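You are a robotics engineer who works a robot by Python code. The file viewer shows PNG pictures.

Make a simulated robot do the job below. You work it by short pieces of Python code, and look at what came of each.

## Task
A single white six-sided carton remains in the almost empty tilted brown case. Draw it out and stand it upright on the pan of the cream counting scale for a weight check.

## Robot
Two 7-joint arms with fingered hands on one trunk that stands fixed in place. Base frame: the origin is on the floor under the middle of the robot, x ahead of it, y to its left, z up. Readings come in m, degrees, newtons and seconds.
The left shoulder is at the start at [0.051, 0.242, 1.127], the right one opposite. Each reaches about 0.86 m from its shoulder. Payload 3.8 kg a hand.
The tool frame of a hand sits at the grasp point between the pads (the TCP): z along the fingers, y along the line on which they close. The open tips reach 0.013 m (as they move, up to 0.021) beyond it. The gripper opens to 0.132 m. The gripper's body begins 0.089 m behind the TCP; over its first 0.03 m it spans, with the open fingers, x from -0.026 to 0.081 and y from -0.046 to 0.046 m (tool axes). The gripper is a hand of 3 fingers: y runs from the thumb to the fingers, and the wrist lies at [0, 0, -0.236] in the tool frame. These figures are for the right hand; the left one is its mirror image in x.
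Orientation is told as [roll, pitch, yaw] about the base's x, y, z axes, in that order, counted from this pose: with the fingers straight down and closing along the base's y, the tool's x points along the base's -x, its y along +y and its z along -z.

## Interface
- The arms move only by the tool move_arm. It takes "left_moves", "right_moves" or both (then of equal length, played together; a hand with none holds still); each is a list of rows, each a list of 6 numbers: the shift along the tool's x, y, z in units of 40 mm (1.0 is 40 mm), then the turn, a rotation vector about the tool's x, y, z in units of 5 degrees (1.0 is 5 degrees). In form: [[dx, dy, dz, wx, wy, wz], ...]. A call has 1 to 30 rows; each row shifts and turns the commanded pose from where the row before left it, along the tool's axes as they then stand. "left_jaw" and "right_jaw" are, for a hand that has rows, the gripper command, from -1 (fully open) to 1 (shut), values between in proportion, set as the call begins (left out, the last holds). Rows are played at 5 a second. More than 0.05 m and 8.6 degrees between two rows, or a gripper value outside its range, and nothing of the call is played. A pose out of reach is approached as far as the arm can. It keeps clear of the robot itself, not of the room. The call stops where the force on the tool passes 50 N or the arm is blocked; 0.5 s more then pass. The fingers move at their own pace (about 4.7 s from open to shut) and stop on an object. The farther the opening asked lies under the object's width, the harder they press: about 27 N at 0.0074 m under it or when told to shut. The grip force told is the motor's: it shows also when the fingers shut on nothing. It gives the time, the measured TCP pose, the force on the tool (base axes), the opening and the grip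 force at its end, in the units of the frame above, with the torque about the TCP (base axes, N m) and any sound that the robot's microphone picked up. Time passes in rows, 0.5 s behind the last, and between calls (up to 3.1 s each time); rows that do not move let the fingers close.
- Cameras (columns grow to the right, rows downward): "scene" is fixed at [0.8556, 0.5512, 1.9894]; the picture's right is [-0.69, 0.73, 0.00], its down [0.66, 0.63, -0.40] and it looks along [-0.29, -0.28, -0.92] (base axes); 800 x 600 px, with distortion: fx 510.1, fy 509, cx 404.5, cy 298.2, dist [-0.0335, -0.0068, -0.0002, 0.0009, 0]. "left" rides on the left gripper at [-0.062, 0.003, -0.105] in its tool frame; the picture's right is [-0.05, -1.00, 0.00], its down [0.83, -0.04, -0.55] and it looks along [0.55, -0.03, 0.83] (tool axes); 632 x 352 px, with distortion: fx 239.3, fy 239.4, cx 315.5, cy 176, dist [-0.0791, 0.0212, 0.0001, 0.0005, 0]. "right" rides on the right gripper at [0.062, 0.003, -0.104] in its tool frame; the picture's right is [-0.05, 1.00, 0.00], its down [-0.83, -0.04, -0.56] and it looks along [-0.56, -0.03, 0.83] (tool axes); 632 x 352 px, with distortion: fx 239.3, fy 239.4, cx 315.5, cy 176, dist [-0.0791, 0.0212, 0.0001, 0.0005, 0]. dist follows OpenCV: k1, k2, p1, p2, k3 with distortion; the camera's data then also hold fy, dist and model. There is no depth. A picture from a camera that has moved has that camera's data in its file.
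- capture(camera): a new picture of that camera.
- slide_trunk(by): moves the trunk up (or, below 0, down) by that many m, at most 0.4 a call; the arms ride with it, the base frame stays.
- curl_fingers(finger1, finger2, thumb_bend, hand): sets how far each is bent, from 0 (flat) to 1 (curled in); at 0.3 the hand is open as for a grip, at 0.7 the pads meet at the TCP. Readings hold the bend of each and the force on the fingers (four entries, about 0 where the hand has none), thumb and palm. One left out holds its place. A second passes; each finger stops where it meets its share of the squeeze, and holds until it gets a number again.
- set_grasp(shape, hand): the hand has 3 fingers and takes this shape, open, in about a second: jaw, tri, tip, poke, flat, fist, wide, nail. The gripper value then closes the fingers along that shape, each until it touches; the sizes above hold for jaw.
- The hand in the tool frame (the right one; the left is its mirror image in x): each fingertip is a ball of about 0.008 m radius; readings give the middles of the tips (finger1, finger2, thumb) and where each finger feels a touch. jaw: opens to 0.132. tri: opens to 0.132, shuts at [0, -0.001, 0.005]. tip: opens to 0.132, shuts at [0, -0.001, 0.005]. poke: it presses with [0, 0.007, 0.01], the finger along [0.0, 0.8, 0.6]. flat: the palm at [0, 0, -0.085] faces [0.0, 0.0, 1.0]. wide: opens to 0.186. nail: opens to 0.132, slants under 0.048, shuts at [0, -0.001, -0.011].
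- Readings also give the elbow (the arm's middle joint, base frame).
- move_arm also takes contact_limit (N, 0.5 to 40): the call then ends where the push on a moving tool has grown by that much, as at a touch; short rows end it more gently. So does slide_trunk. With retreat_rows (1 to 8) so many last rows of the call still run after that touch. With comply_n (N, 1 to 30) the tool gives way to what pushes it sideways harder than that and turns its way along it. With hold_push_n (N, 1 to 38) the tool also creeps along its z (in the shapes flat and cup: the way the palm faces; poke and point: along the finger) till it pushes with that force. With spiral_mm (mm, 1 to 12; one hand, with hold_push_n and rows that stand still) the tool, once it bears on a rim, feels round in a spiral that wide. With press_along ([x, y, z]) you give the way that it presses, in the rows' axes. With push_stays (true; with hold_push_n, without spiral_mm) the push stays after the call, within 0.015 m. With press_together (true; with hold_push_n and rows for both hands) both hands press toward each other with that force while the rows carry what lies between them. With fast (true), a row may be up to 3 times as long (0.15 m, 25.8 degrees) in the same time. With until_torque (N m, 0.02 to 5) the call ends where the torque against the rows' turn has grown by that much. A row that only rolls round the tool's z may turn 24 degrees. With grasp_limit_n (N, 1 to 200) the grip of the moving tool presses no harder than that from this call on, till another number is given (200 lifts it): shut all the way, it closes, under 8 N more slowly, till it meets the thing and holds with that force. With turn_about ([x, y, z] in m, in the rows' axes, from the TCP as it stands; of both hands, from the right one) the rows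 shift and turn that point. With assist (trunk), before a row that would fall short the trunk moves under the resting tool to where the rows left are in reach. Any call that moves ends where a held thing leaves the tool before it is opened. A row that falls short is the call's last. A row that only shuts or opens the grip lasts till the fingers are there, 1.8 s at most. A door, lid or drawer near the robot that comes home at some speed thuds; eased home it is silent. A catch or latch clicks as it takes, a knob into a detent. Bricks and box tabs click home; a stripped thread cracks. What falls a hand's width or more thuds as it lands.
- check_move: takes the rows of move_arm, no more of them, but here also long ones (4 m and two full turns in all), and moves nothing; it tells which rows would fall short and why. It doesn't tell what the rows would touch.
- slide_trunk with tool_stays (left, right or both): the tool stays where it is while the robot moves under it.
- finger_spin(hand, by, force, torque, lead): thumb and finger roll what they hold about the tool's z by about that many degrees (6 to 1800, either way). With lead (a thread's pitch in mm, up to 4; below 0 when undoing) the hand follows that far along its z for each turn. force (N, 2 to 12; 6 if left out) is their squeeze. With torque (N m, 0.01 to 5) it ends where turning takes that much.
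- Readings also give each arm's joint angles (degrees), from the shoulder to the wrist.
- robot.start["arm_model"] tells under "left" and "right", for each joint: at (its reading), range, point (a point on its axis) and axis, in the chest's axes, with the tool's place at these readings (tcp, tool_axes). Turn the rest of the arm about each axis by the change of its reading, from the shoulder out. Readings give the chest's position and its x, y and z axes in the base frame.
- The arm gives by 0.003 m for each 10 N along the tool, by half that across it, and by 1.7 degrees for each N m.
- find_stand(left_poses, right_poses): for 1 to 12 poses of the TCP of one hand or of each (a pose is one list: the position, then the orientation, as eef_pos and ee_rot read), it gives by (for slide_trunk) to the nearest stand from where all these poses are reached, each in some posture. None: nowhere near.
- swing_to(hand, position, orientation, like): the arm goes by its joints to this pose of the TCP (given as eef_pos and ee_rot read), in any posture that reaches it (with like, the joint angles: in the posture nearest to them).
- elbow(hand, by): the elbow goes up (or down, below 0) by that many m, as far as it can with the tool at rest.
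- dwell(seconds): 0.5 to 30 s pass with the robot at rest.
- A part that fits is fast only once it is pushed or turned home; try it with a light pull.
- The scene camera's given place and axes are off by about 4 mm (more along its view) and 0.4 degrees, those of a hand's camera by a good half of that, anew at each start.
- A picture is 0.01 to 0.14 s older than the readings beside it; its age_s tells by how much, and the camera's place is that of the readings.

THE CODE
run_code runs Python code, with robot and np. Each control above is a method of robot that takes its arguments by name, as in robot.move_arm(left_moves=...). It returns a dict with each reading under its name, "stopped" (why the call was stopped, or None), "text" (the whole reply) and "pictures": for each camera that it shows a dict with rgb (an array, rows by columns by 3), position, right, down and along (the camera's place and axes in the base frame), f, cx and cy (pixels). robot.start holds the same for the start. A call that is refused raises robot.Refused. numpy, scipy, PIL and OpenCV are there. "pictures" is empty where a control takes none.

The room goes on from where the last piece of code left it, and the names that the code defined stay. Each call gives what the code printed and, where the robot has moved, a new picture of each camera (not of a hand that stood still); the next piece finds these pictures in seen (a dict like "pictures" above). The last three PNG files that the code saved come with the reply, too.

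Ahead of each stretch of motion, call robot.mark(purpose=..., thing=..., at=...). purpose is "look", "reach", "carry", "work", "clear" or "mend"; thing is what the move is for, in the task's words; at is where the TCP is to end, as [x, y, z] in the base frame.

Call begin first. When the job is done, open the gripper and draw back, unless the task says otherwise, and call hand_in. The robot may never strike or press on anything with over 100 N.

Request:
begin()

```text
The code runs in /workdir/runs/start0.
time_s: 0.0
left_eef_pos: [0.2494, 0.2762, 1.3007]
left_ee_rot: [-0.1, 0.1, 0.0]
left_force: [0.4, 0.6, 0.7]
left_moment: [0.02, -0.01, -0.02]
left_grip_width: 0.1318
left_grasp_force: 0.1
left_shape: jaw
left_bend: [0.3, 0.3, 0.3]
left_finger forces: [0.1, 0.0, 0.0, 0.0, 0.1, 0.0]
left_fingertips: [[-0.0119, 0.0745, 0.0046], [0.0117, 0.0734, 0.0048], [0.0003, -0.0752, 0.0044]]
left_joint angles: [34.8, 141.9, 30.3, 96.6, -26.1, 115.2, -49.1]
left_elbow: [0.0477, 0.4352, 1.3872]
right_eef_pos: [0.3029, 0.0288, 1.3017]
right_ee_rot: [0.0, 0.0, -0.1]
right_force: [-0.1, 0.0, -0.2]
right_moment: [0.0, 0.04, 0.0]
right_grip_width: 0.1317
right_grasp_force: 0.1
right_shape: jaw
right_bend: [0.3, 0.3, 0.3]
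right_finger forces: [0.0, 0.0, 0.1, 0.1, 0.0, 0.0]
right_fingertips: [[0.0127, 0.0732, 0.0053], [-0.0121, 0.0746, 0.0055], [0.0005, -0.075, 0.0046]]
right_joint angles: [152.5, 38.0, -64.6, 78.1, 134.1, -114.6, 0.2]
right_elbow: [0.2805, -0.2341, 1.394]
trunk travel left (down, up): [-0.43, 0.051]
chest position: [0.0189, -0.0002, 1.1344]
chest axes: [[0.945, -0.0004, -0.3271], [0.0004, 1.0, 0.0], [0.3271, -0.0001, 0.945]]
at 0 s; pictures: scene, right, left
```

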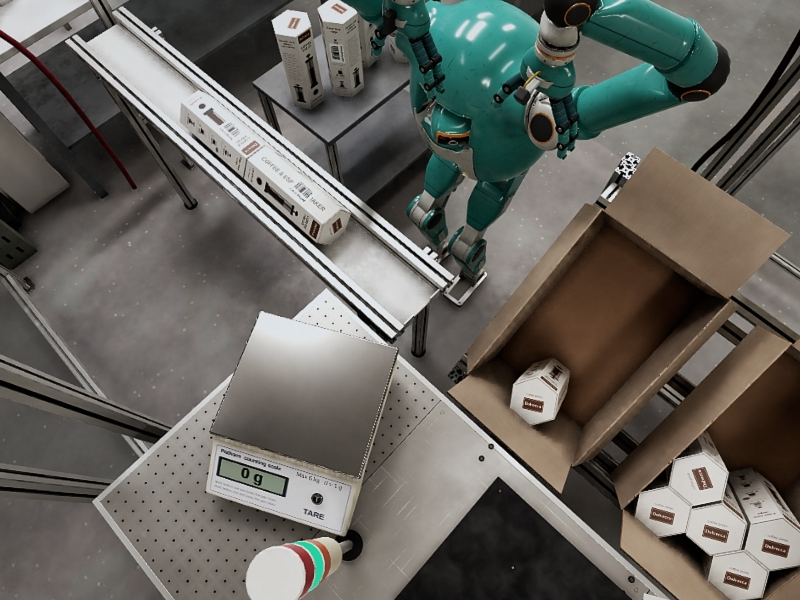

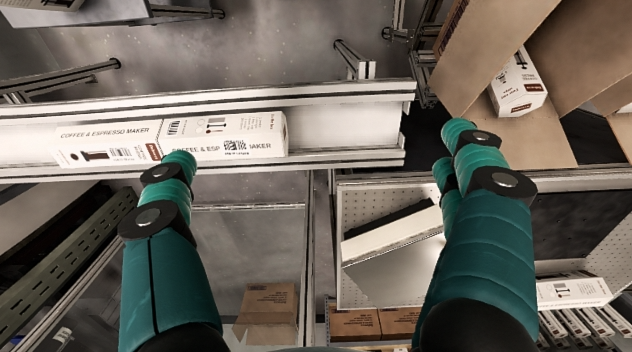

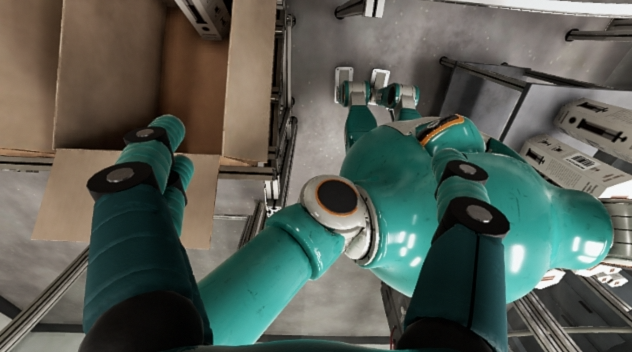

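```python
import cv2, json
from PIL import Image
S=robot.start
print(S.keys())
for k,p in S['pictures'].items():
    print(k,{a:(b if a!='rgb' else b.shape) for a,b in p.items()})
print(json.dumps(S['arm_model'],indent=0,default=str)[:5000])
def crop(p,box,s,name):
    im=Image.fromarray(p['rgb']).crop(box)
    im=im.resize((int(im.width*s),int(im.height*s)),Image.BICUBIC); im.save(name)
P0=S['pictures']
crop(P0['scene'],(440,300,640,480),6,'a.png')
crop(P0['right'],(440,0,632,180),6,'b.png')
crop(P0['left'],(120,0,320,120),6,'c.png')
```

```text
dict_keys(['stopped', 'text', 'time_s', 'left_eef_pos', 'left_ee_rot', 'left_force', 'left_moment', 'left_grip_width', 'left_grasp_force', 'left_shape', 'left_bend', 'left_finger forces', 'left_fingertips', 'left_joint angles', 'left_elbow', 'right_eef_pos', 'right_ee_rot', 'right_force', 'right_moment', 'right_grip_width', 'right_grasp_force', 'right_shape', 'right_bend', 'right_finger forces', 'right_fingertips', 'right_joint angles', 'right_elbow', 'trunk travel left (down, up)', 'chest position', 'chest axes', 'pictures', 'arm_model'])
scene {'position': array([0.8556, 0.5512, 1.9894]), 'right': array([-0.6881,  0.7256,  0.    ]), 'down': array([ 0.6645,  0.6301, -0.4017]), 'along': array([-0.2915, -0.2764, -0.9158]), 'f': 510.1, 'cx': 404.5, 'cy': 298.2, 'fy': 509.0, 'dist': array([-0.0335, -0.0068, -0.0002,  0.0009,  0.    ]), 'model': 'radial', 'age_s': 0.09, 'rgb': (600, 800, 3)}
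right {'position': array([0.2398, 0.0334, 1.4051]), 'right': array([5.300e-02, 9.986e-01, 4.000e-04]), 'down': array([ 0.8301, -0.0442,  0.556 ]), 'along': array([ 0.5552, -0.0291, -0.8313]), 'f': 239.3, 'cx': 315.5, 'cy': 176.0, 'fy': 239.4, 'dist': array([-0.0791,  0.0212,  0.0001,  0.0005,  0.    ]), 'model': 'radial', 'age_s': 0.042, 'rgb': (352, 632, 3)}
left {'position': array([0.3116, 0.2794, 1.4066]), 'right': array([ 0.0516, -0.9986,  0.0016]), 'down': array([-0.8312, -0.042 ,  0.5545]), 'along': array([-0.5537, -0.0299, -0.8322]), 'f': 239.3, 'cx': 315.5, 'cy': 176.0, 'fy': 239.4, 'dist': array([-0.0791,  0.0212,  0.0001,  0.0005,  0.    ]), 'model': 'radial', 'age_s': 0.025, 'rgb': (352, 632, 3)}
{
"left": {
"at": [
34.75,
141.88,
30.27,
96.61,
-26.06,
115.16,
-49.14
],
"range": [
[
-66.0,
170.0
],
[
-23.0,
147.0
],
[
-147.0,
147.0
],
[
2.0,
144.0
],
[
-164.0,
164.0
],
[
-115.0,
115.0
],
[
-172.0,
172.0
]
],
"point": [
[
0.02,
0.1739,
0.0
],
[
0.0316,
0.2418,
0.0035
],
[
0.0002,
0.3044,
0.0702
],
[
-0.059,
0.4351,
0.2469
],
[
-0.0186,
0.3961,
0.3293
],
[
0.0841,
0.2764,
0.4561
],
[
0.1021,
0.2763,
0.4041
]
],
"axis": [
[
0.0,
-0.9553,
-0.2955
],
[
0.8216,
-0.1685,
0.5446
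],
[
0.3245,
-0.6473,
-0.6898
],
[
0.819,
0.5571,
-0.1375
],
[
-0.5075,
0.5913,
-0.6268
],
[
0.618,
0.7567,
0.2134
],
[
-0.3277,
0.0012,
0.9448
]
],
"slides": [
false,
false,
false,
false,
false,
false,
false
],
"tcp": [
0.1616,
0.2761,
0.2328
],
"tool_axes": [
[
-0.9448,
-0.0005,
-0.3277
],
[
-0.0001,
1.0,
-0.0012
],
[
0.3277,
-0.0012,
-0.9448
]
]
},
"right": {
"at": [
152.47,
37.96,
-64.56,
78.07,
134.15,
-114.57,
0.2
],
"range": [
[
-66.0,
170.0
],
[
-23.0,
147.0
],
[
-147.0,
147.0
],
[
2.0,
144.0
],
[
-164.0,
164.0
],
[
-115.0,
115.0
],
[
-172.0,
172.0
]
],
"point": [
[
0.02,
-0.1739,
0.0
],
[
0.0294,
-0.2315,
0.0368
],
[
0.0712,
-0.2406,
0.1235
],
[
0.1619,
-0.2337,
0.3322
],
[
0.1626,
-0.1556,
0.3942
],
[
0.1345,
0.0284,
0.4736
],
[
0.1526,
0.0284,
0.4216
]
],
"axis": [
[
0.0,
-0.9553,
0.2955
],
[
0.8868,
-0.1366,
-0.4415
],
[
0.4321,
-0.0937,
0.8969
],
[
-0.8712,
-0.3003,
0.3884
],
[
-0.1386,
0.9094,
0.3922
],
[
0.9447,
0.0026,
0.3279
],
[
0.3279,
0.0002,
-0.9447
]
],
"slides": [
false,
false,
false,
false,
false,
false,
false
],
"tcp": [
0.212,
0.0285,
0.2503
],
"tool_axes": [
[
-0.9447,
0.0008,
-0.3279
],
[
0.0007,
1.0,
0.0005
],
[
0.3279,
0.0002,
-0.9447
]
]
}
}
at 0 s; pictures: a.png, b.png, c.png
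```

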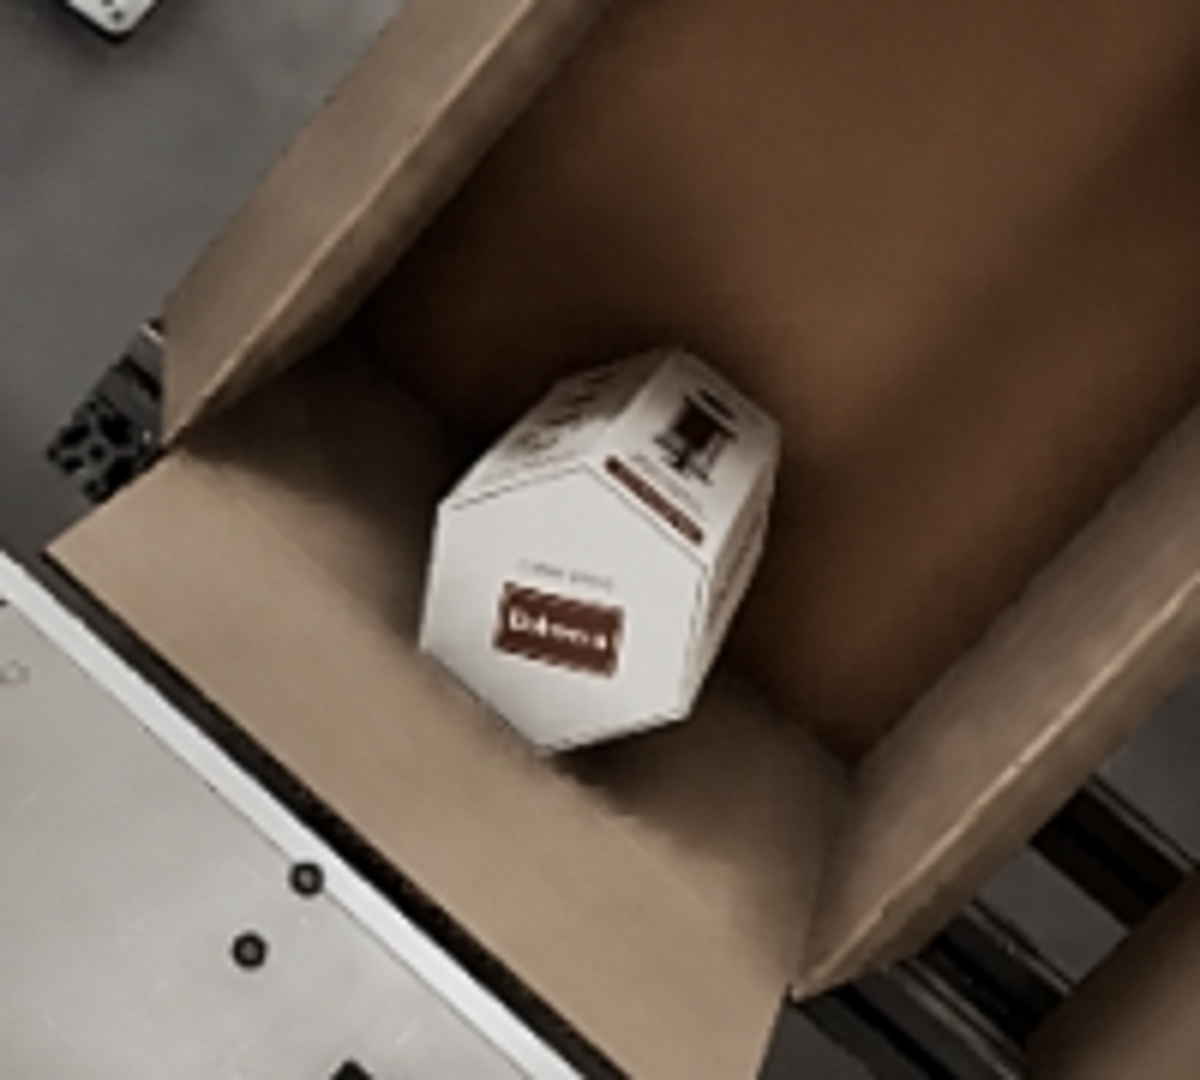

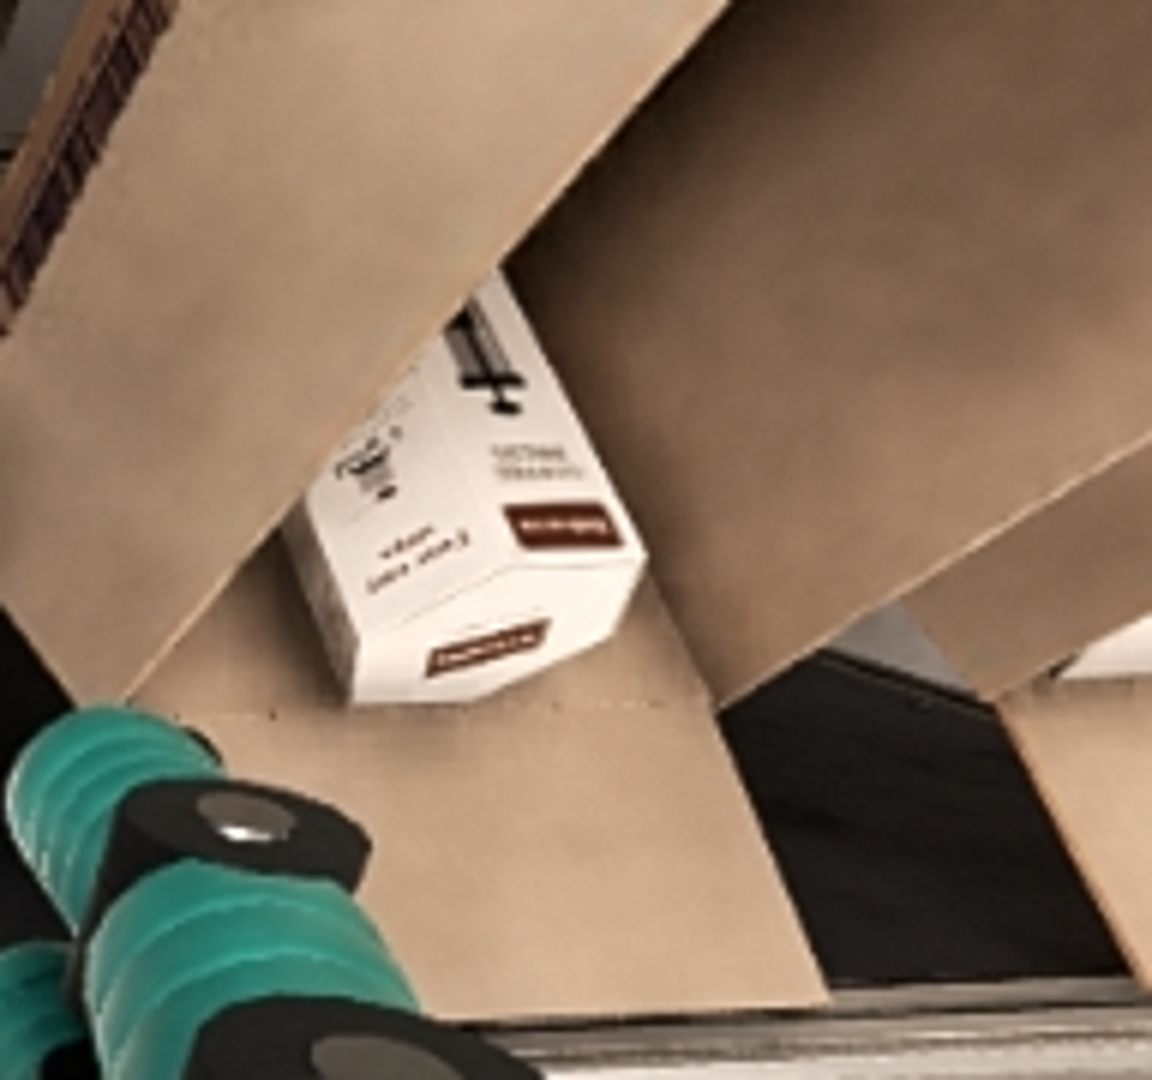

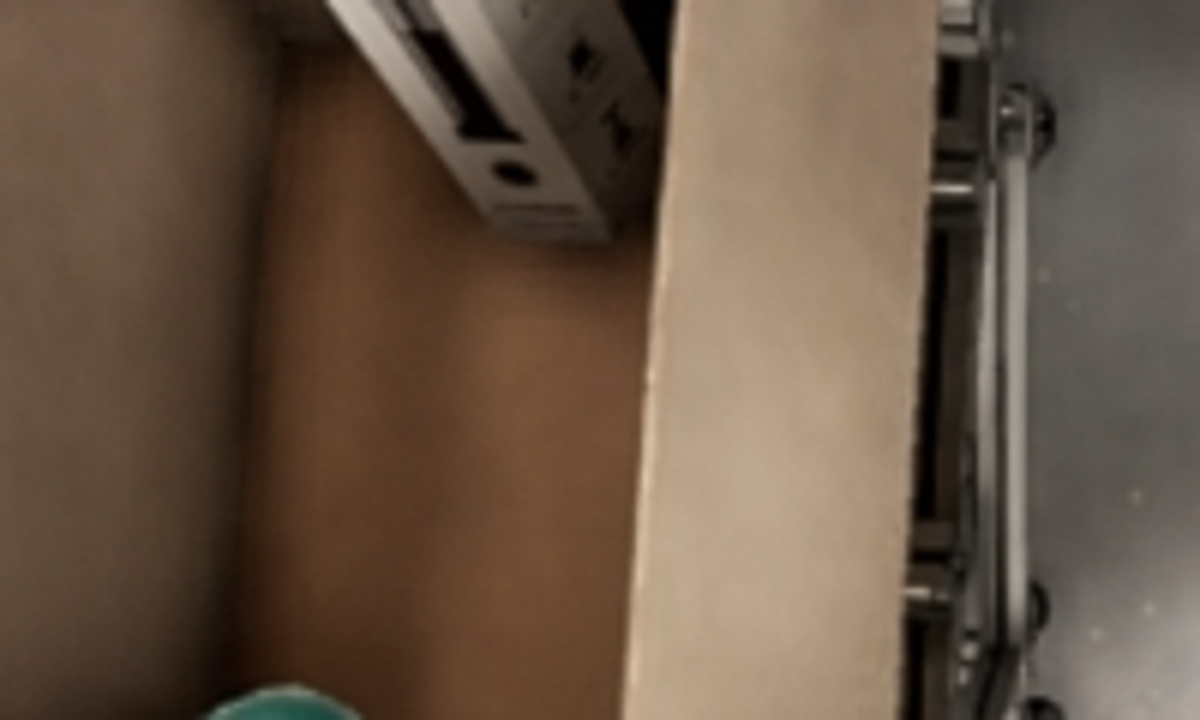

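```python
np.set_printoptions(precision=4,suppress=True,linewidth=150)
def ray(p,uv):
    K=np.array([[p['f'],0,p['cx']],[0,p['fy'],p['cy']],[0,0,1.]])
    n=cv2.undistortPointsIter(np.array([[uv]],float),K,np.array(p['dist']),None,None,(3,100,1e-9))[0,0]
    d=n[0]*p['right']+n[1]*p['down']+p['along']
    return np.array(p['position']),d/np.linalg.norm(d)
def proj(p,X):
    X=np.atleast_2d(X)-p['position']
    Xc=np.stack([X@p['right'],X@p['down'],X@p['along']],1)
    K=np.array([[p['f'],0,p['cx']],[0,p['fy'],p['cy']],[0,0,1.]])
    return cv2.projectPoints(Xc,np.zeros(3),np.zeros(3),K,np.array(p['dist']))[0][:,0]
def tri(*obs):
    A=np.zeros((3,3));b=np.zeros(3);R=[]
    for p,uv in obs:
        o,d=ray(p,uv);M=np.eye(3)-np.outer(d,d);A+=M;b+=M@o;R.append((o,M))
    X=np.linalg.solve(A,b)
    return X,[round(float(np.linalg.norm(M@(X-o))),4) for o,M in R]
def cp(o,s,uv): return (o[0]+uv[0]/s-0.5,o[1]+uv[1]/s-0.5)
def onz(p,uv,z):
    o,d=ray(p,uv);return o+d*(z-o[2])/d[2]
sc,ri,le=P0['scene'],P0['right'],P0['left']
s_=dict(A=(443,503),B=(585,458),C=(710,560),D=(688,718),E=(540,757),F=(420,648))
r_=dict(A=(358,635),B=(490,570),C=(648,555),D=(615,635),E=(470,703),F=(352,702))
V={}
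for k in s_:
    V[k],e=tri((sc,cp((440,300),6,s_[k])),(ri,cp((440,0),6,r_[k])));print(k,V[k],e)
for k,a,b in [("B'",(678,347),(612,237)),("C'",(782,428),(492,230))]:
    V[k],e=tri((sc,cp((440,300),6,a)),(le,cp((120,0),6,b)));print(k,V[k],e)
print('rim corner',tri((sc,cp((440,300),6,(790,992))),(ri,cp((440,0),6,(720,712)))))
print('rim corner',tri((sc,cp((440,300),6,(170,445))),(ri,cp((440,0),6,(115,712)))))
crop(sc,(180,290,420,560),4,'a.png')
crop(ri,(320,170,480,330),6,'b.png')
crop(sc,(420,120,800,520),3,'c.png')
```

```text
A [0.4528 0.5306 0.7742] [0.002, 0.002]
B [0.4131 0.5587 0.805 ] [0.0055, 0.0055]
C [0.4102 0.6217 0.8079] [0.002, 0.002]
D [0.4554 0.655  0.7763] [0.0025, 0.0025]
E [0.4984 0.6237 0.7464] [0.0022, 0.0022]
F [0.4966 0.5614 0.746 ] [0.0015, 0.0015]
B' [0.254  0.5625 0.5901] [0.0007, 0.0007]
C' [0.2558 0.6216 0.5971] [0.0013, 0.0013]
rim corner (array([0.505 , 0.7506, 0.7536]), [0.0018, 0.0018])
rim corner (array([0.4995, 0.4354, 0.7494]), [0.003, 0.003])
at 0 s; pictures: a.png, b.png, c.png
```

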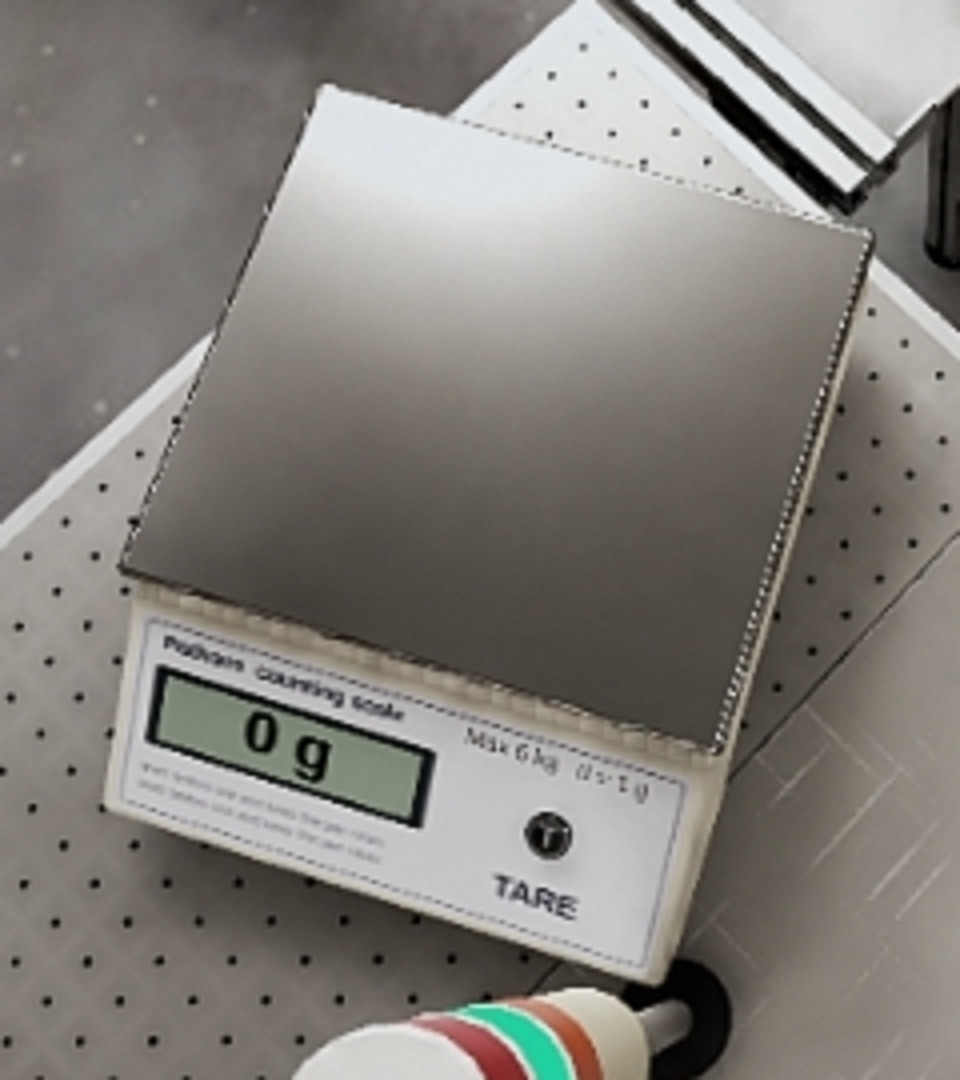

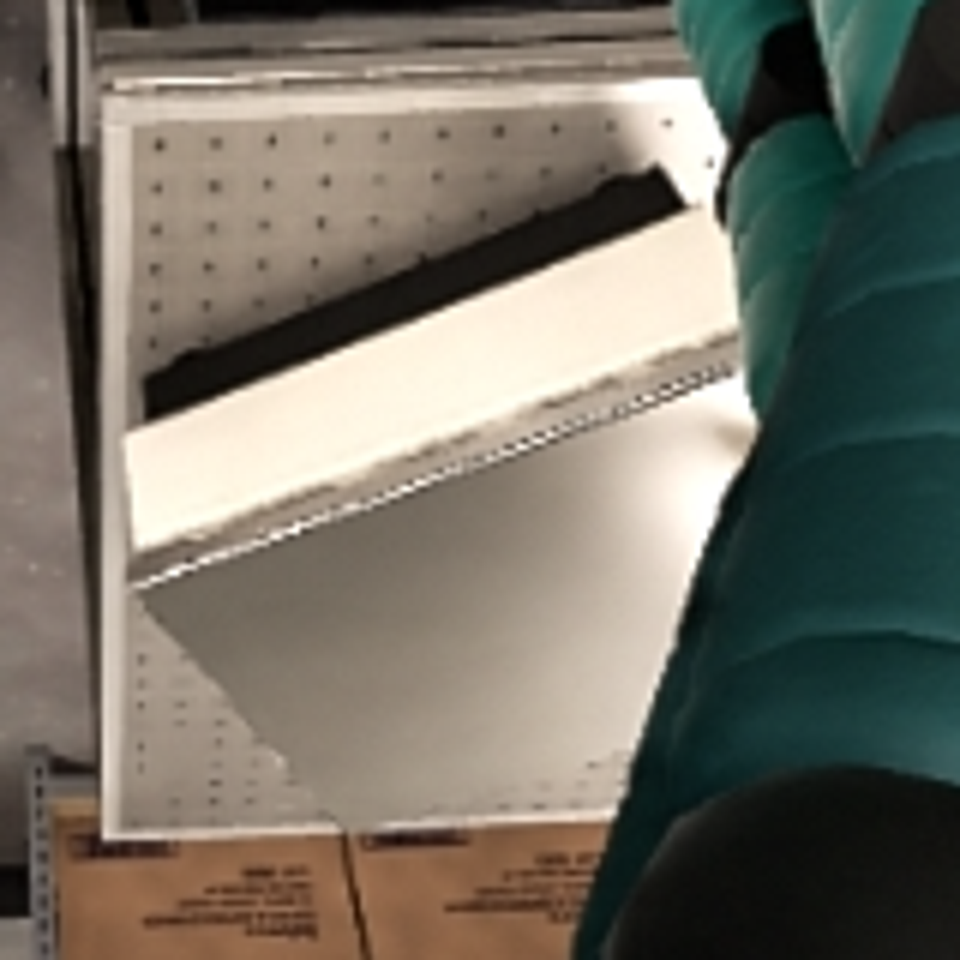

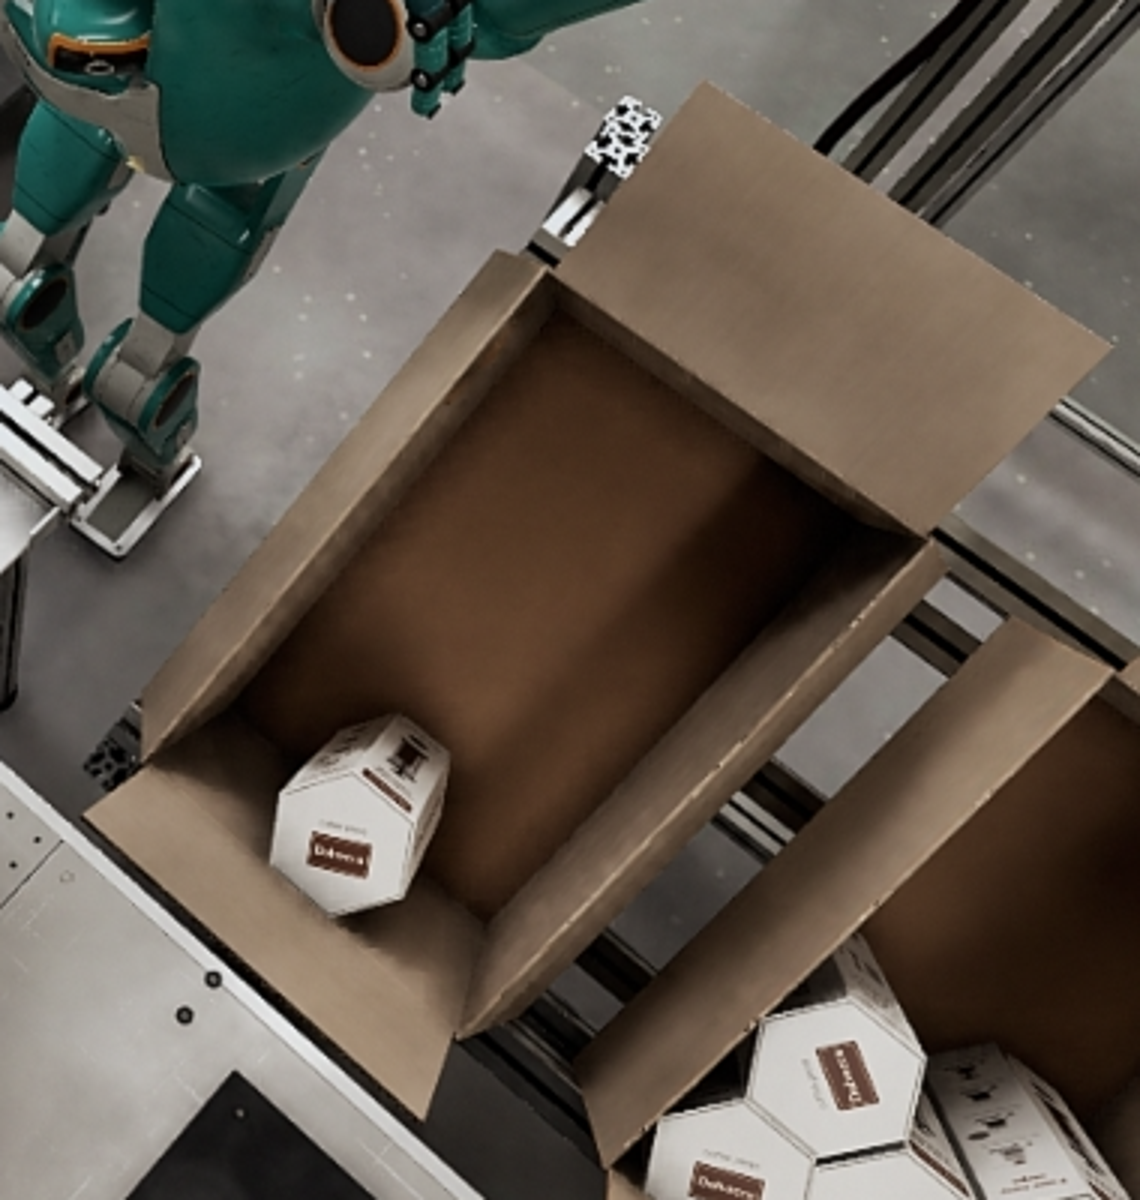

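```python
print('pan corner',tri((sc,cp((180,290),4,(323,86))),(ri,cp((320,170),6,(135,592)))))
print('table corner',tri((sc,(326.5,288.5)),(ri,cp((320,170),6,(103,97)))))
print('table corner far',tri((sc,(93,501)),(ri,cp((320,170),6,(103,840)))))
for z in (0.85,0.88,0.9):
    C=np.array([onz(sc,cp((180,290),4,q),z) for q in [(323,86),(873,235),(718,752),(122,568)]])
    print(z,C.mean(0),np.linalg.norm(C-np.roll(C,1,0),axis=1));print(C)
print('upper rim',tri((sc,cp((420,120),3,(552,272))),(le,(220,155))))
print('upper rim',tri((sc,cp((420,120),3,(928,538))),(le,(55,149))))
print('flap',tri((sc,cp((420,120),3,(706,81))),(le,(210,248))))
print('flap',tri((sc,cp((420,120),3,(1112,348))),(le,(32,239))))
crop(le,(380,100,580,352),4,'a.png')
crop(le,(50,100,250,352),4,'b.png')
crop(sc,(350,0,620,180),4,'c.png')
```

```text
pan corner (array([0.7734, 0.0719, 1.0352]), [0.0012, 0.0012])
table corner (array([0.6155, 0.0694, 0.8934]), [0.0004, 0.0004])
table corner far (array([1.2719, 0.0698, 0.8922]), [0.0006, 0.0006])
0.85 [0.8094 0.2006 0.85  ] [0.2985 0.3465 0.2993 0.3455]
[[ 0.7578 -0.0227  0.85  ]
 [ 0.5968  0.284   0.85  ]
 [ 0.8615  0.4236  0.85  ]
 [ 1.0215  0.1173  0.85  ]]
0.88 [0.8106 0.2098 0.88  ] [0.2907 0.3373 0.2914 0.3364]
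[[ 0.7604 -0.0076  0.88  ]
 [ 0.6036  0.291   0.88  ]
 [ 0.8614  0.427   0.88  ]
 [ 1.0171  0.1288  0.88  ]]
0.9 [0.8114 0.2159 0.9   ] [0.2854 0.3313 0.2862 0.3304]
[[0.7621 0.0025 0.9   ]
 [0.6081 0.2957 0.9   ]
 [0.8613 0.4292 0.9   ]
 [1.0142 0.1364 0.9   ]]
upper rim (array([0.1018, 0.4369, 1.0428]), [0.003, 0.003])
upper rim (array([0.0987, 0.7493, 1.0392]), [0.0034, 0.0034])
flap (array([-0.0204,  0.4397,  1.1478]), [0.0043, 0.0043])
flap (array([-0.016 ,  0.7489,  1.1523]), [0.0037, 0.0037])
at 0 s; pictures: a.png, b.png, c.png
```

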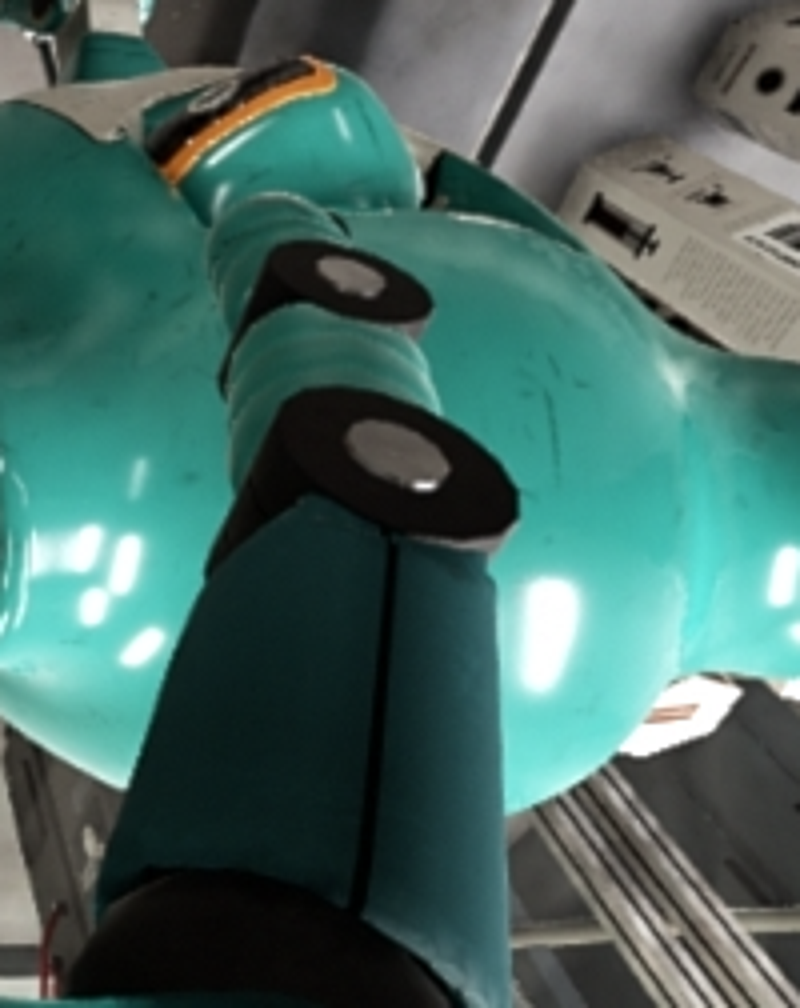

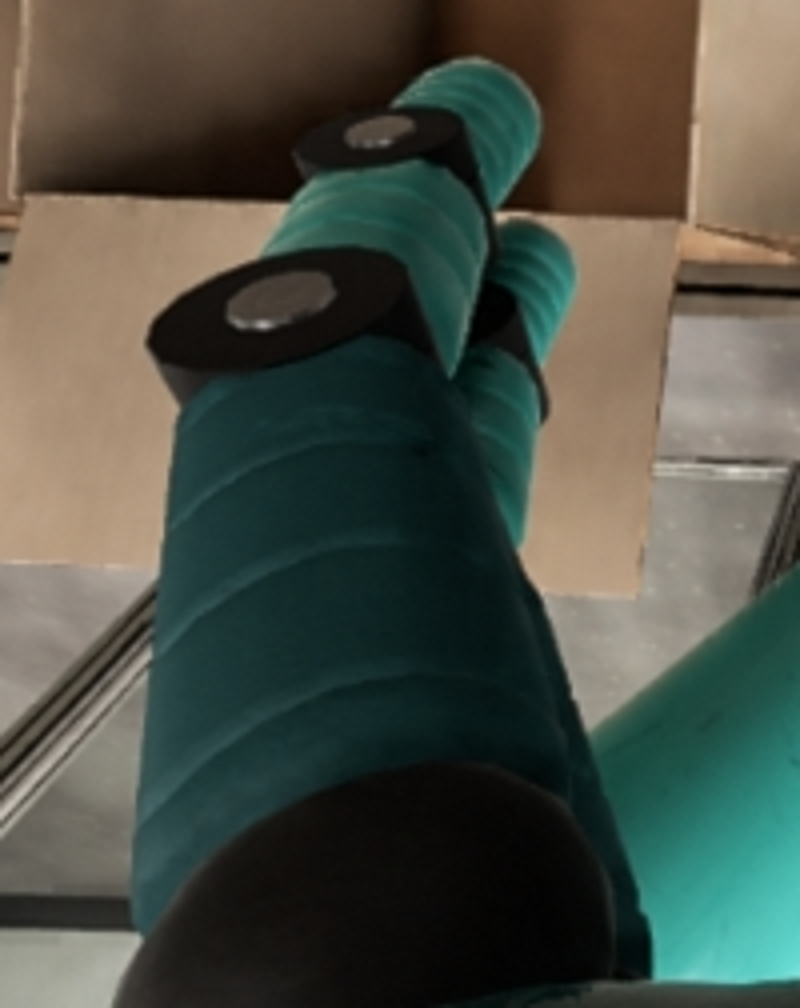

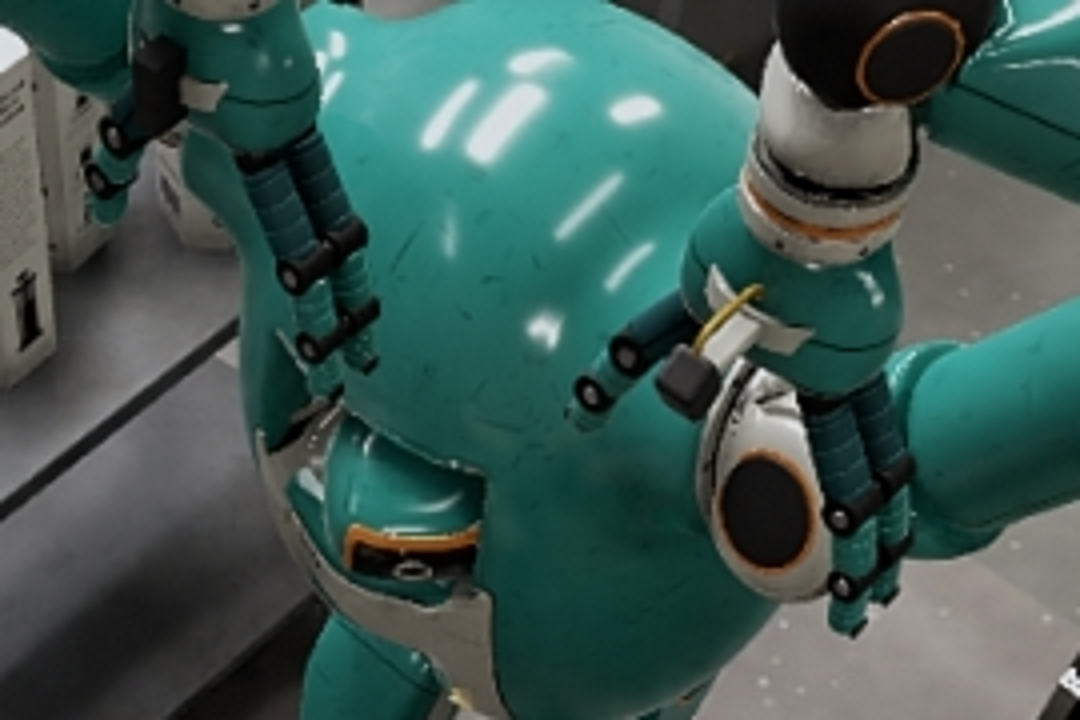

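```python
from scipy.spatial.transform import Rotation as Rot, Slerp
from scipy.optimize import least_squares
R0=np.diag([-1.,1,-1])
def R_of(rpy): return Rot.from_euler('xyz',rpy,degrees=True).as_matrix()@R0
def rpy_of(R): return Rot.from_matrix(R@R0.T).as_euler('xyz',degrees=True)
Rl=R_of(S['left_ee_rot']);pl=np.array(S['left_eef_pos'])
def tool_on_x(uv,x):
    o,d=ray(le,uv);o=Rl.T@(o-pl);d=Rl.T@d;return o+d*(x-o[0])/d[0]
for n,q,s in [('thDIP',cp((380,100),4,(350,277)),(588,396)),('thPIP',cp((380,100),4,(398,453)),(624,354)),('fDIP',cp((50,100),4,(380,131)),(841,586)),('fPIP',cp((50,100),4,(281,299)),(839,519))]:
    X,e=tri((le,q),(sc,cp((350,0),4,s)))
    print(n,Rl.T@(X-pl),e,tool_on_x(q,-0.012 if n[0]=='t' else -0.023))
print(tool_on_x(cp((50,100),4,(478,120)),-0.012),tool_on_x(cp((50,100),4,(530,265)),0.012))
PAN=np.array([onz(sc,cp((180,290),4,q),1.035) for q in [(323,86),(873,235),(718,752),(122,568)]]);print(PAN,PAN.mean(0))
# hex prism fit
def hexv(x):
    c=x[:3];th=x[3];r=x[4];L=x[5];ps=x[6]
    Rz=Rot.from_euler('z',ps).as_matrix()
    a=Rz@np.array([np.sin(th),0,np.cos(th)]);u=Rz@np.array([-np.cos(th),0,np.sin(th)]);y=Rz@np.array([0,1.,0])
    W={}
    for k,an in zip('ABCDEF',[180,120,60,0,-60,-120]):
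        W[k]=c+r*(np.cos(np.radians(an))*y+np.sin(np.radians(an))*u);W[k+"'"]=W[k]-L*a
    return W,a,u,y
OBS=[(sc,k,cp((440,300),6,v)) for k,v in {**s_,"B'":(678,347),"C'":(782,428),"A'":(555,385)}.items()]
r_['B']=(497,566)
OBS+=[(ri,k,cp((440,0),6,v)) for k,v in r_.items()]+[(le,"B'",cp((120,0),6,(612,237))),(le,"C'",cp((120,0),6,(492,230)))]
def res(x,OBS):
    W=hexv(x)[0];return np.concatenate([proj(p,W[k])[0]-uv for p,k,uv in OBS])
f=least_squares(res,[0.455,0.59,0.776,0.61,0.062,0.26,0],args=(OBS,));hx=f.x
print(hx,np.degrees(hx[[3,6]]),f.fun.round(1))
W,a,u,yv=hexv(hx);top=hx[:3]
def grasp(phi,d,opt=1,s=0.0):
    if opt==1: n=0.5*u+0.866025*yv;t=0.866025*u-0.5*yv
    else: n=-0.5*u+0.866025*yv;t=0.866025*u+0.5*yv
    z=-(a*np.cos(np.radians(phi))+t*np.sin(np.radians(phi)))
    return top-d*a+s*t,np.stack([np.cross(n,z),n,z],1)
for opt in (1,2):
  for phi in (45,55,65,75):
    p,R=grasp(phi,0.05,opt)
    r=robot.find_stand(left_poses=[list(p)+list(rpy_of(R))]);print(opt,phi,p,rpy_of(R),r['text'])
for phi in (45,55,65,75):
  for x in (0.78,0.817):
    r=robot.find_stand(left_poses=[[x,0.257,1.035+0.21+0.03,0,-phi,0]]);print(phi,x,r['text'])
```

```text
thDIP [-0.0077 -0.0714 -0.0169] [0.0031, 0.0031] [-0.012  -0.0658 -0.0197]
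thPIP [-0.0016 -0.0639 -0.0415] [0.0033, 0.0033] [-0.012  -0.0543 -0.0485]
fDIP [-0.0205  0.07   -0.0217] [0.0026, 0.0026] [-0.023   0.0683 -0.0213]
fPIP [-0.0204  0.0589 -0.0519] [0.0029, 0.0029] [-0.023   0.0579 -0.0506]
[-0.012   0.0762  0.007 ] [0.012  0.0769 0.0104]
[[0.7737 0.0705 1.035 ]
 [0.6388 0.3274 1.035 ]
 [0.8606 0.4443 1.035 ]
 [0.9945 0.1878 1.035 ]] [0.8169 0.2575 1.035 ]
[0.4543 0.5922 0.7751 0.6329 0.0615 0.2644 0.001 ] [36.2604  0.0572] [-1.1  0.5 -0.8  0.5 -0.9  1.  -1.3 -0.4 -1.1 -0.2 -1.   0.5 -0.5 -0.4 -0.4  0.5 -0.3 -0.1  0.8  0.2  2.8 -1.4  0.7 -0.2  0.4 -1.2  0.  -1.2 -0.1
 -0.4 -0.1 -0.1 -0.1  0.6]
1 45 [0.4247 0.5922 0.7348] [ 17.5981 -12.0037  21.2469] by: 0.0
1 55 [0.4247 0.5922 0.7348] [ 18.5344 -21.5133  18.0119] by: 0.0
1 65 [0.4247 0.5922 0.7348] [ 20.1716 -30.9519  14.3216] by: 0.0
1 75 [0.4247 0.5922 0.7348] [ 22.8015 -40.2625   9.821 ] by: 0.0
2 45 [0.4247 0.5922 0.7348] [-17.5981 -12.0037 -21.1325] by: -0.2
2 55 [0.4247 0.5922 0.7348] [-18.5344 -21.5133 -17.8975] by: -0.2
2 65 [0.4247 0.5922 0.7348] [-20.1716 -30.9519 -14.2071] by: -0.2
2 75 [0.4247 0.5922 0.7348] [-22.8015 -40.2625  -9.7065] by: -0.2
45 0.78 by: None
45 0.817 by: None
55 0.78 by: None
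55 0.817 by: None
65 0.78 by: 0.0
65 0.817 by: None
75 0.78 by: 0.0
75 0.817 by: 0.0
at 0 s; pictures: scene
```

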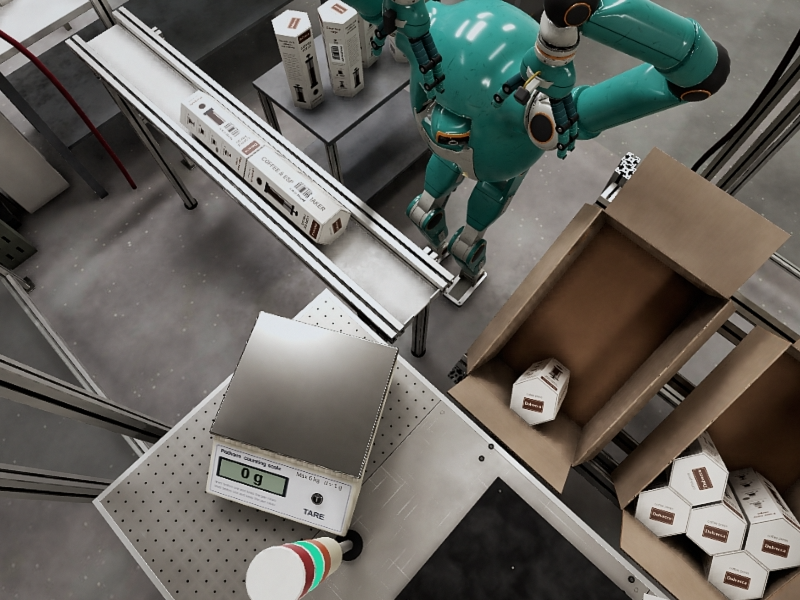

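```python
AM=S['arm_model']['left']
def fk(q,rd=S):
    Rc=np.array(rd['chest axes']).T;pc=np.array(rd['chest position'])
    R=np.eye(3);t=np.zeros(3);pts=[]
    for i in range(7):
        p=np.array(AM['point'][i]);ax=np.array(AM['axis'][i]);ax=ax/np.linalg.norm(ax)
        pts.append(R@p+t)
        Ri=Rot.from_rotvec(ax*np.radians(q[i]-AM['at'][i])).as_matrix()
        t=R@(p-Ri@p)+t;R=R@Ri
    return Rc@(R@np.array(AM['tcp'])+t)+pc,Rc@R@np.array(AM['tool_axes']).T,np.array(pts)@Rc.T+pc
q0=np.array(S['left_joint angles'])
print(fk(q0))
lo,hi=np.array(AM['range']).T
def ik(p,R,qs,rd=S,w=1e-5):
    def r(q):
        P,Q,_=fk(q,rd);return np.r_[P-p,0.3*Rot.from_matrix(Q@R.T).as_rotvec(),w*(q-qs)]
    f=least_squares(r,np.clip(qs,lo+.1,hi-.1),bounds=(lo,hi));return f.x,np.linalg.norm(f.fun[:6])
pg,Rg=grasp(66,0.042,1,0.015);print(pg,rpy_of(Rg))
rim=a@np.array([0.502,0.59,0.7515])
rng=np.random.default_rng(0);sol=[]
for i in range(50):
    q,e=ik(pg,Rg,rng.uniform(lo,hi))
    if e<1e-3: sol.append(q)
for q in sorted(sol,key=lambda q:fk(q)[2][3][2]):
    pts=fk(q)[2];print(q.round(0),pts[3],round(pts[3]@a-rim,3),pts[5],round(pts[5]@a-rim,3))
for x in (0.77,0.78,0.79,0.80,0.81):
  for z in (1.255,1.285):
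    print(x,z,robot.find_stand(left_poses=[[x,0.26,z,0,-66,0]])['text'])
```

```text
(array([0.2477, 0.2759, 1.3018]), array([[-1.    , -0.0006,  0.0018],
       [-0.0006,  1.    , -0.0001],
       [-0.0018, -0.    , -1.    ]]), array([[0.0379, 0.1737, 1.1279],
       [0.05  , 0.2416, 1.1274],
       [0.0421, 0.3042, 1.2007],
       [0.0439, 0.4348, 1.3871],
       [0.1089, 0.3958, 1.4518],
       [0.2472, 0.2759, 1.5382],
       [0.2473, 0.2759, 1.4832]]))
[0.419  0.5847 0.749 ] [ 20.3833 -31.8899  13.9155]
[ 41.  -1.  64. 109. -14. -80.  51.] [0.178  0.2394 0.8298] -0.129 [0.3251 0.4766 0.937 ] 0.045
[  46.   -3.   70.  109.  164.   78. -135.] [0.1995 0.223  0.8402] -0.108 [0.3251 0.4766 0.937 ] 0.045
[  46.   -3.   70.  109.  164.   78. -135.] [0.1995 0.223  0.8402] -0.108 [0.3251 0.4766 0.937 ] 0.045
[  46.   -3.   70.  109.  164.   78. -135.] [0.1995 0.223  0.8402] -0.108 [0.3251 0.4766 0.937 ] 0.045
[ 13.  29.  27. 108.   9. -82.  96.] [0.0477 0.408  0.8487] -0.19 [0.3251 0.4766 0.937 ] 0.045
[  58.   -5.   85.  110.  159.   74. -148.] [0.2473 0.1951 0.8726] -0.053 [0.3251 0.4766 0.937 ] 0.045
[ 62.  -6.  89. 110. -22. -73.  28.] [0.2618 0.189  0.8851] -0.035 [0.3251 0.4766 0.937 ] 0.045
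[   8.   43.   17.  108. -164.   79.  -69.] [0.0296 0.4651 0.8923] -0.166 [0.3251 0.4767 0.9371] 0.045
[   8.   43.   17.  108. -164.   79.  -69.] [0.0296 0.4651 0.8923] -0.166 [0.3251 0.4766 0.9371] 0.045
[   8.   43.   17.  108. -164.   79.  -69.] [0.0296 0.4652 0.8924] -0.166 [0.3251 0.4766 0.9371] 0.045
[   8.   43.   17.  108. -164.   79.  -69.] [0.0296 0.4654 0.8925] -0.166 [0.3251 0.4766 0.9371] 0.045
[  7.  46.  15. 107.  18. -78. 115.] [0.0278 0.4771 0.9044] -0.157 [0.3251 0.4766 0.937 ] 0.045
[   5.   53.   10.  107. -159.   75.  -57.] [0.0272 0.5028 0.9351] -0.133 [0.3251 0.4766 0.9371] 0.045
[  81.   -2.  111.  109.  154.   64. -172.] [0.326  0.1783 0.9586] 0.063 [0.3251 0.4766 0.937 ] 0.045
[   4.   64.    2.  107. -155.   70.  -46.] [0.0347 0.532  0.9824] -0.09 [0.3251 0.4766 0.9371] 0.045
[ 96.   7. 129. 109. 152.  56. 169.] [0.3683 0.1982 1.0374] 0.151 [0.3251 0.4766 0.937 ] 0.045
[   5.   76.   -9.  107. -151.   64.  -34.] [0.0542 0.5534 1.0377] -0.034 [0.3251 0.4766 0.9371] 0.045
[ 99.  10. 134. 109. -28. -53. -17.] [0.3764 0.2093 1.0609] 0.175 [0.3251 0.4766 0.9371] 0.045
[  7.  82. -16. 108.  31. -61. 153.] [0.0683 0.5593 1.0661] -0.003 [0.3251 0.4766 0.937 ] 0.045
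[105.  17. 142. 108. 153.  48. 152.] [0.3851 0.233  1.0998] 0.211 [0.3251 0.4766 0.937 ] 0.045
[  17.   91.  -33.  108. -148.   56.  -17.] [0.0949 0.5615 1.1079] 0.047 [0.3251 0.4766 0.9371] 0.045
[108.  21. 146. 108. 154.  46. 145.] [0.387  0.2483 1.12  ] 0.229 [0.3251 0.4766 0.937 ] 0.045
[108.  22. 147. 108. -26. -45. -37.] [0.3871 0.2532 1.1258] 0.234 [0.3251 0.4766 0.9371] 0.045
[109.  22. 147. 108. 155.  45. 143.] [0.3872 0.2547 1.1277] 0.235 [0.3251 0.4766 0.937 ] 0.045
[109.  22. 147. 108. 155.  45. 143.] [0.3872 0.2548 1.1278] 0.235 [0.3251 0.4766 0.937 ] 0.045
[109.  22. 147. 108. -25. -45. -37.] [0.3872 0.2549 1.1279] 0.235 [0.3251 0.4766 0.9371] 0.045
[ 35.  96. -57. 109.  31. -51. 172.] [0.1202 0.5574 1.1393] 0.087 [0.3251 0.4766 0.937 ] 0.045
[ 35.  96. -57. 109.  31. -51. 172.] [0.1203 0.5574 1.1394] 0.087 [0.3251 0.4766 0.937 ] 0.045
[ 35.  96. -57. 109.  31. -51. 172.] [0.1203 0.5574 1.1394] 0.087 [0.3251 0.4766 0.937 ] 0.045
[ 35.  96. -57. 109.  31. -51. 172.] [0.1203 0.5574 1.1394] 0.087 [0.3251 0.4766 0.937 ] 0.045
[ 35.  96. -57. 109.  31. -51. 172.] [0.1203 0.5574 1.1394] 0.087 [0.3251 0.4766 0.937 ] 0.045
[ 35.  96. -57. 109.  31. -51. 172.] [0.1203 0.5574 1.1394] 0.087 [0.3251 0.4766 0.937 ] 0.045
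[  42.   97.  -65.  109. -149.   50.   -6.] [0.1269 0.5556 1.1466] 0.097 [0.3251 0.4766 0.9371] 0.045
[  66.   98.  -94.  110. -152.   48.    1.] [0.1469 0.549  1.166 ] 0.124 [0.3251 0.4766 0.9371] 0.045
[  89.   97. -121.  109.   26.  -45. -172.] [0.168  0.5399 1.1835] 0.151 [0.325  0.4766 0.937 ] 0.045
[  96.   95. -130.  109. -155.   44.   11.] [0.1771 0.5355 1.1901] 0.161 [0.3251 0.4766 0.9371] 0.045
[  96.   95. -130.  109. -155.   44.   11.] [0.1774 0.5353 1.1903] 0.162 [0.3251 0.4766 0.9371] 0.045
[ -59.  143.   10.  103. -159.   32.   42.] [0.243  0.4643 1.2243] 0.228 [0.3251 0.4766 0.937 ] 0.045
[ -58.  146.    7.  103.   19.  -31. -133.] [0.252  0.4545 1.2262] 0.235 [0.325  0.4766 0.937 ] 0.045
[ -57.  147.    6.  103. -163.   31.   50.] [0.2571 0.4486 1.2269] 0.238 [0.3251 0.4766 0.937 ] 0.045
0.77 1.255 by: 0.0
0.77 1.285 by: 0.0
0.78 1.255 by: 0.0
0.78 1.285 by: 0.0
0.79 1.255 by: 0.0
0.79 1.285 by: 0.0
0.8 1.255 by: 0.0
0.8 1.285 by: 0.0
0.81 1.255 by: 0.0
0.81 1.285 by: None
at 0 s; pictures: scene
```

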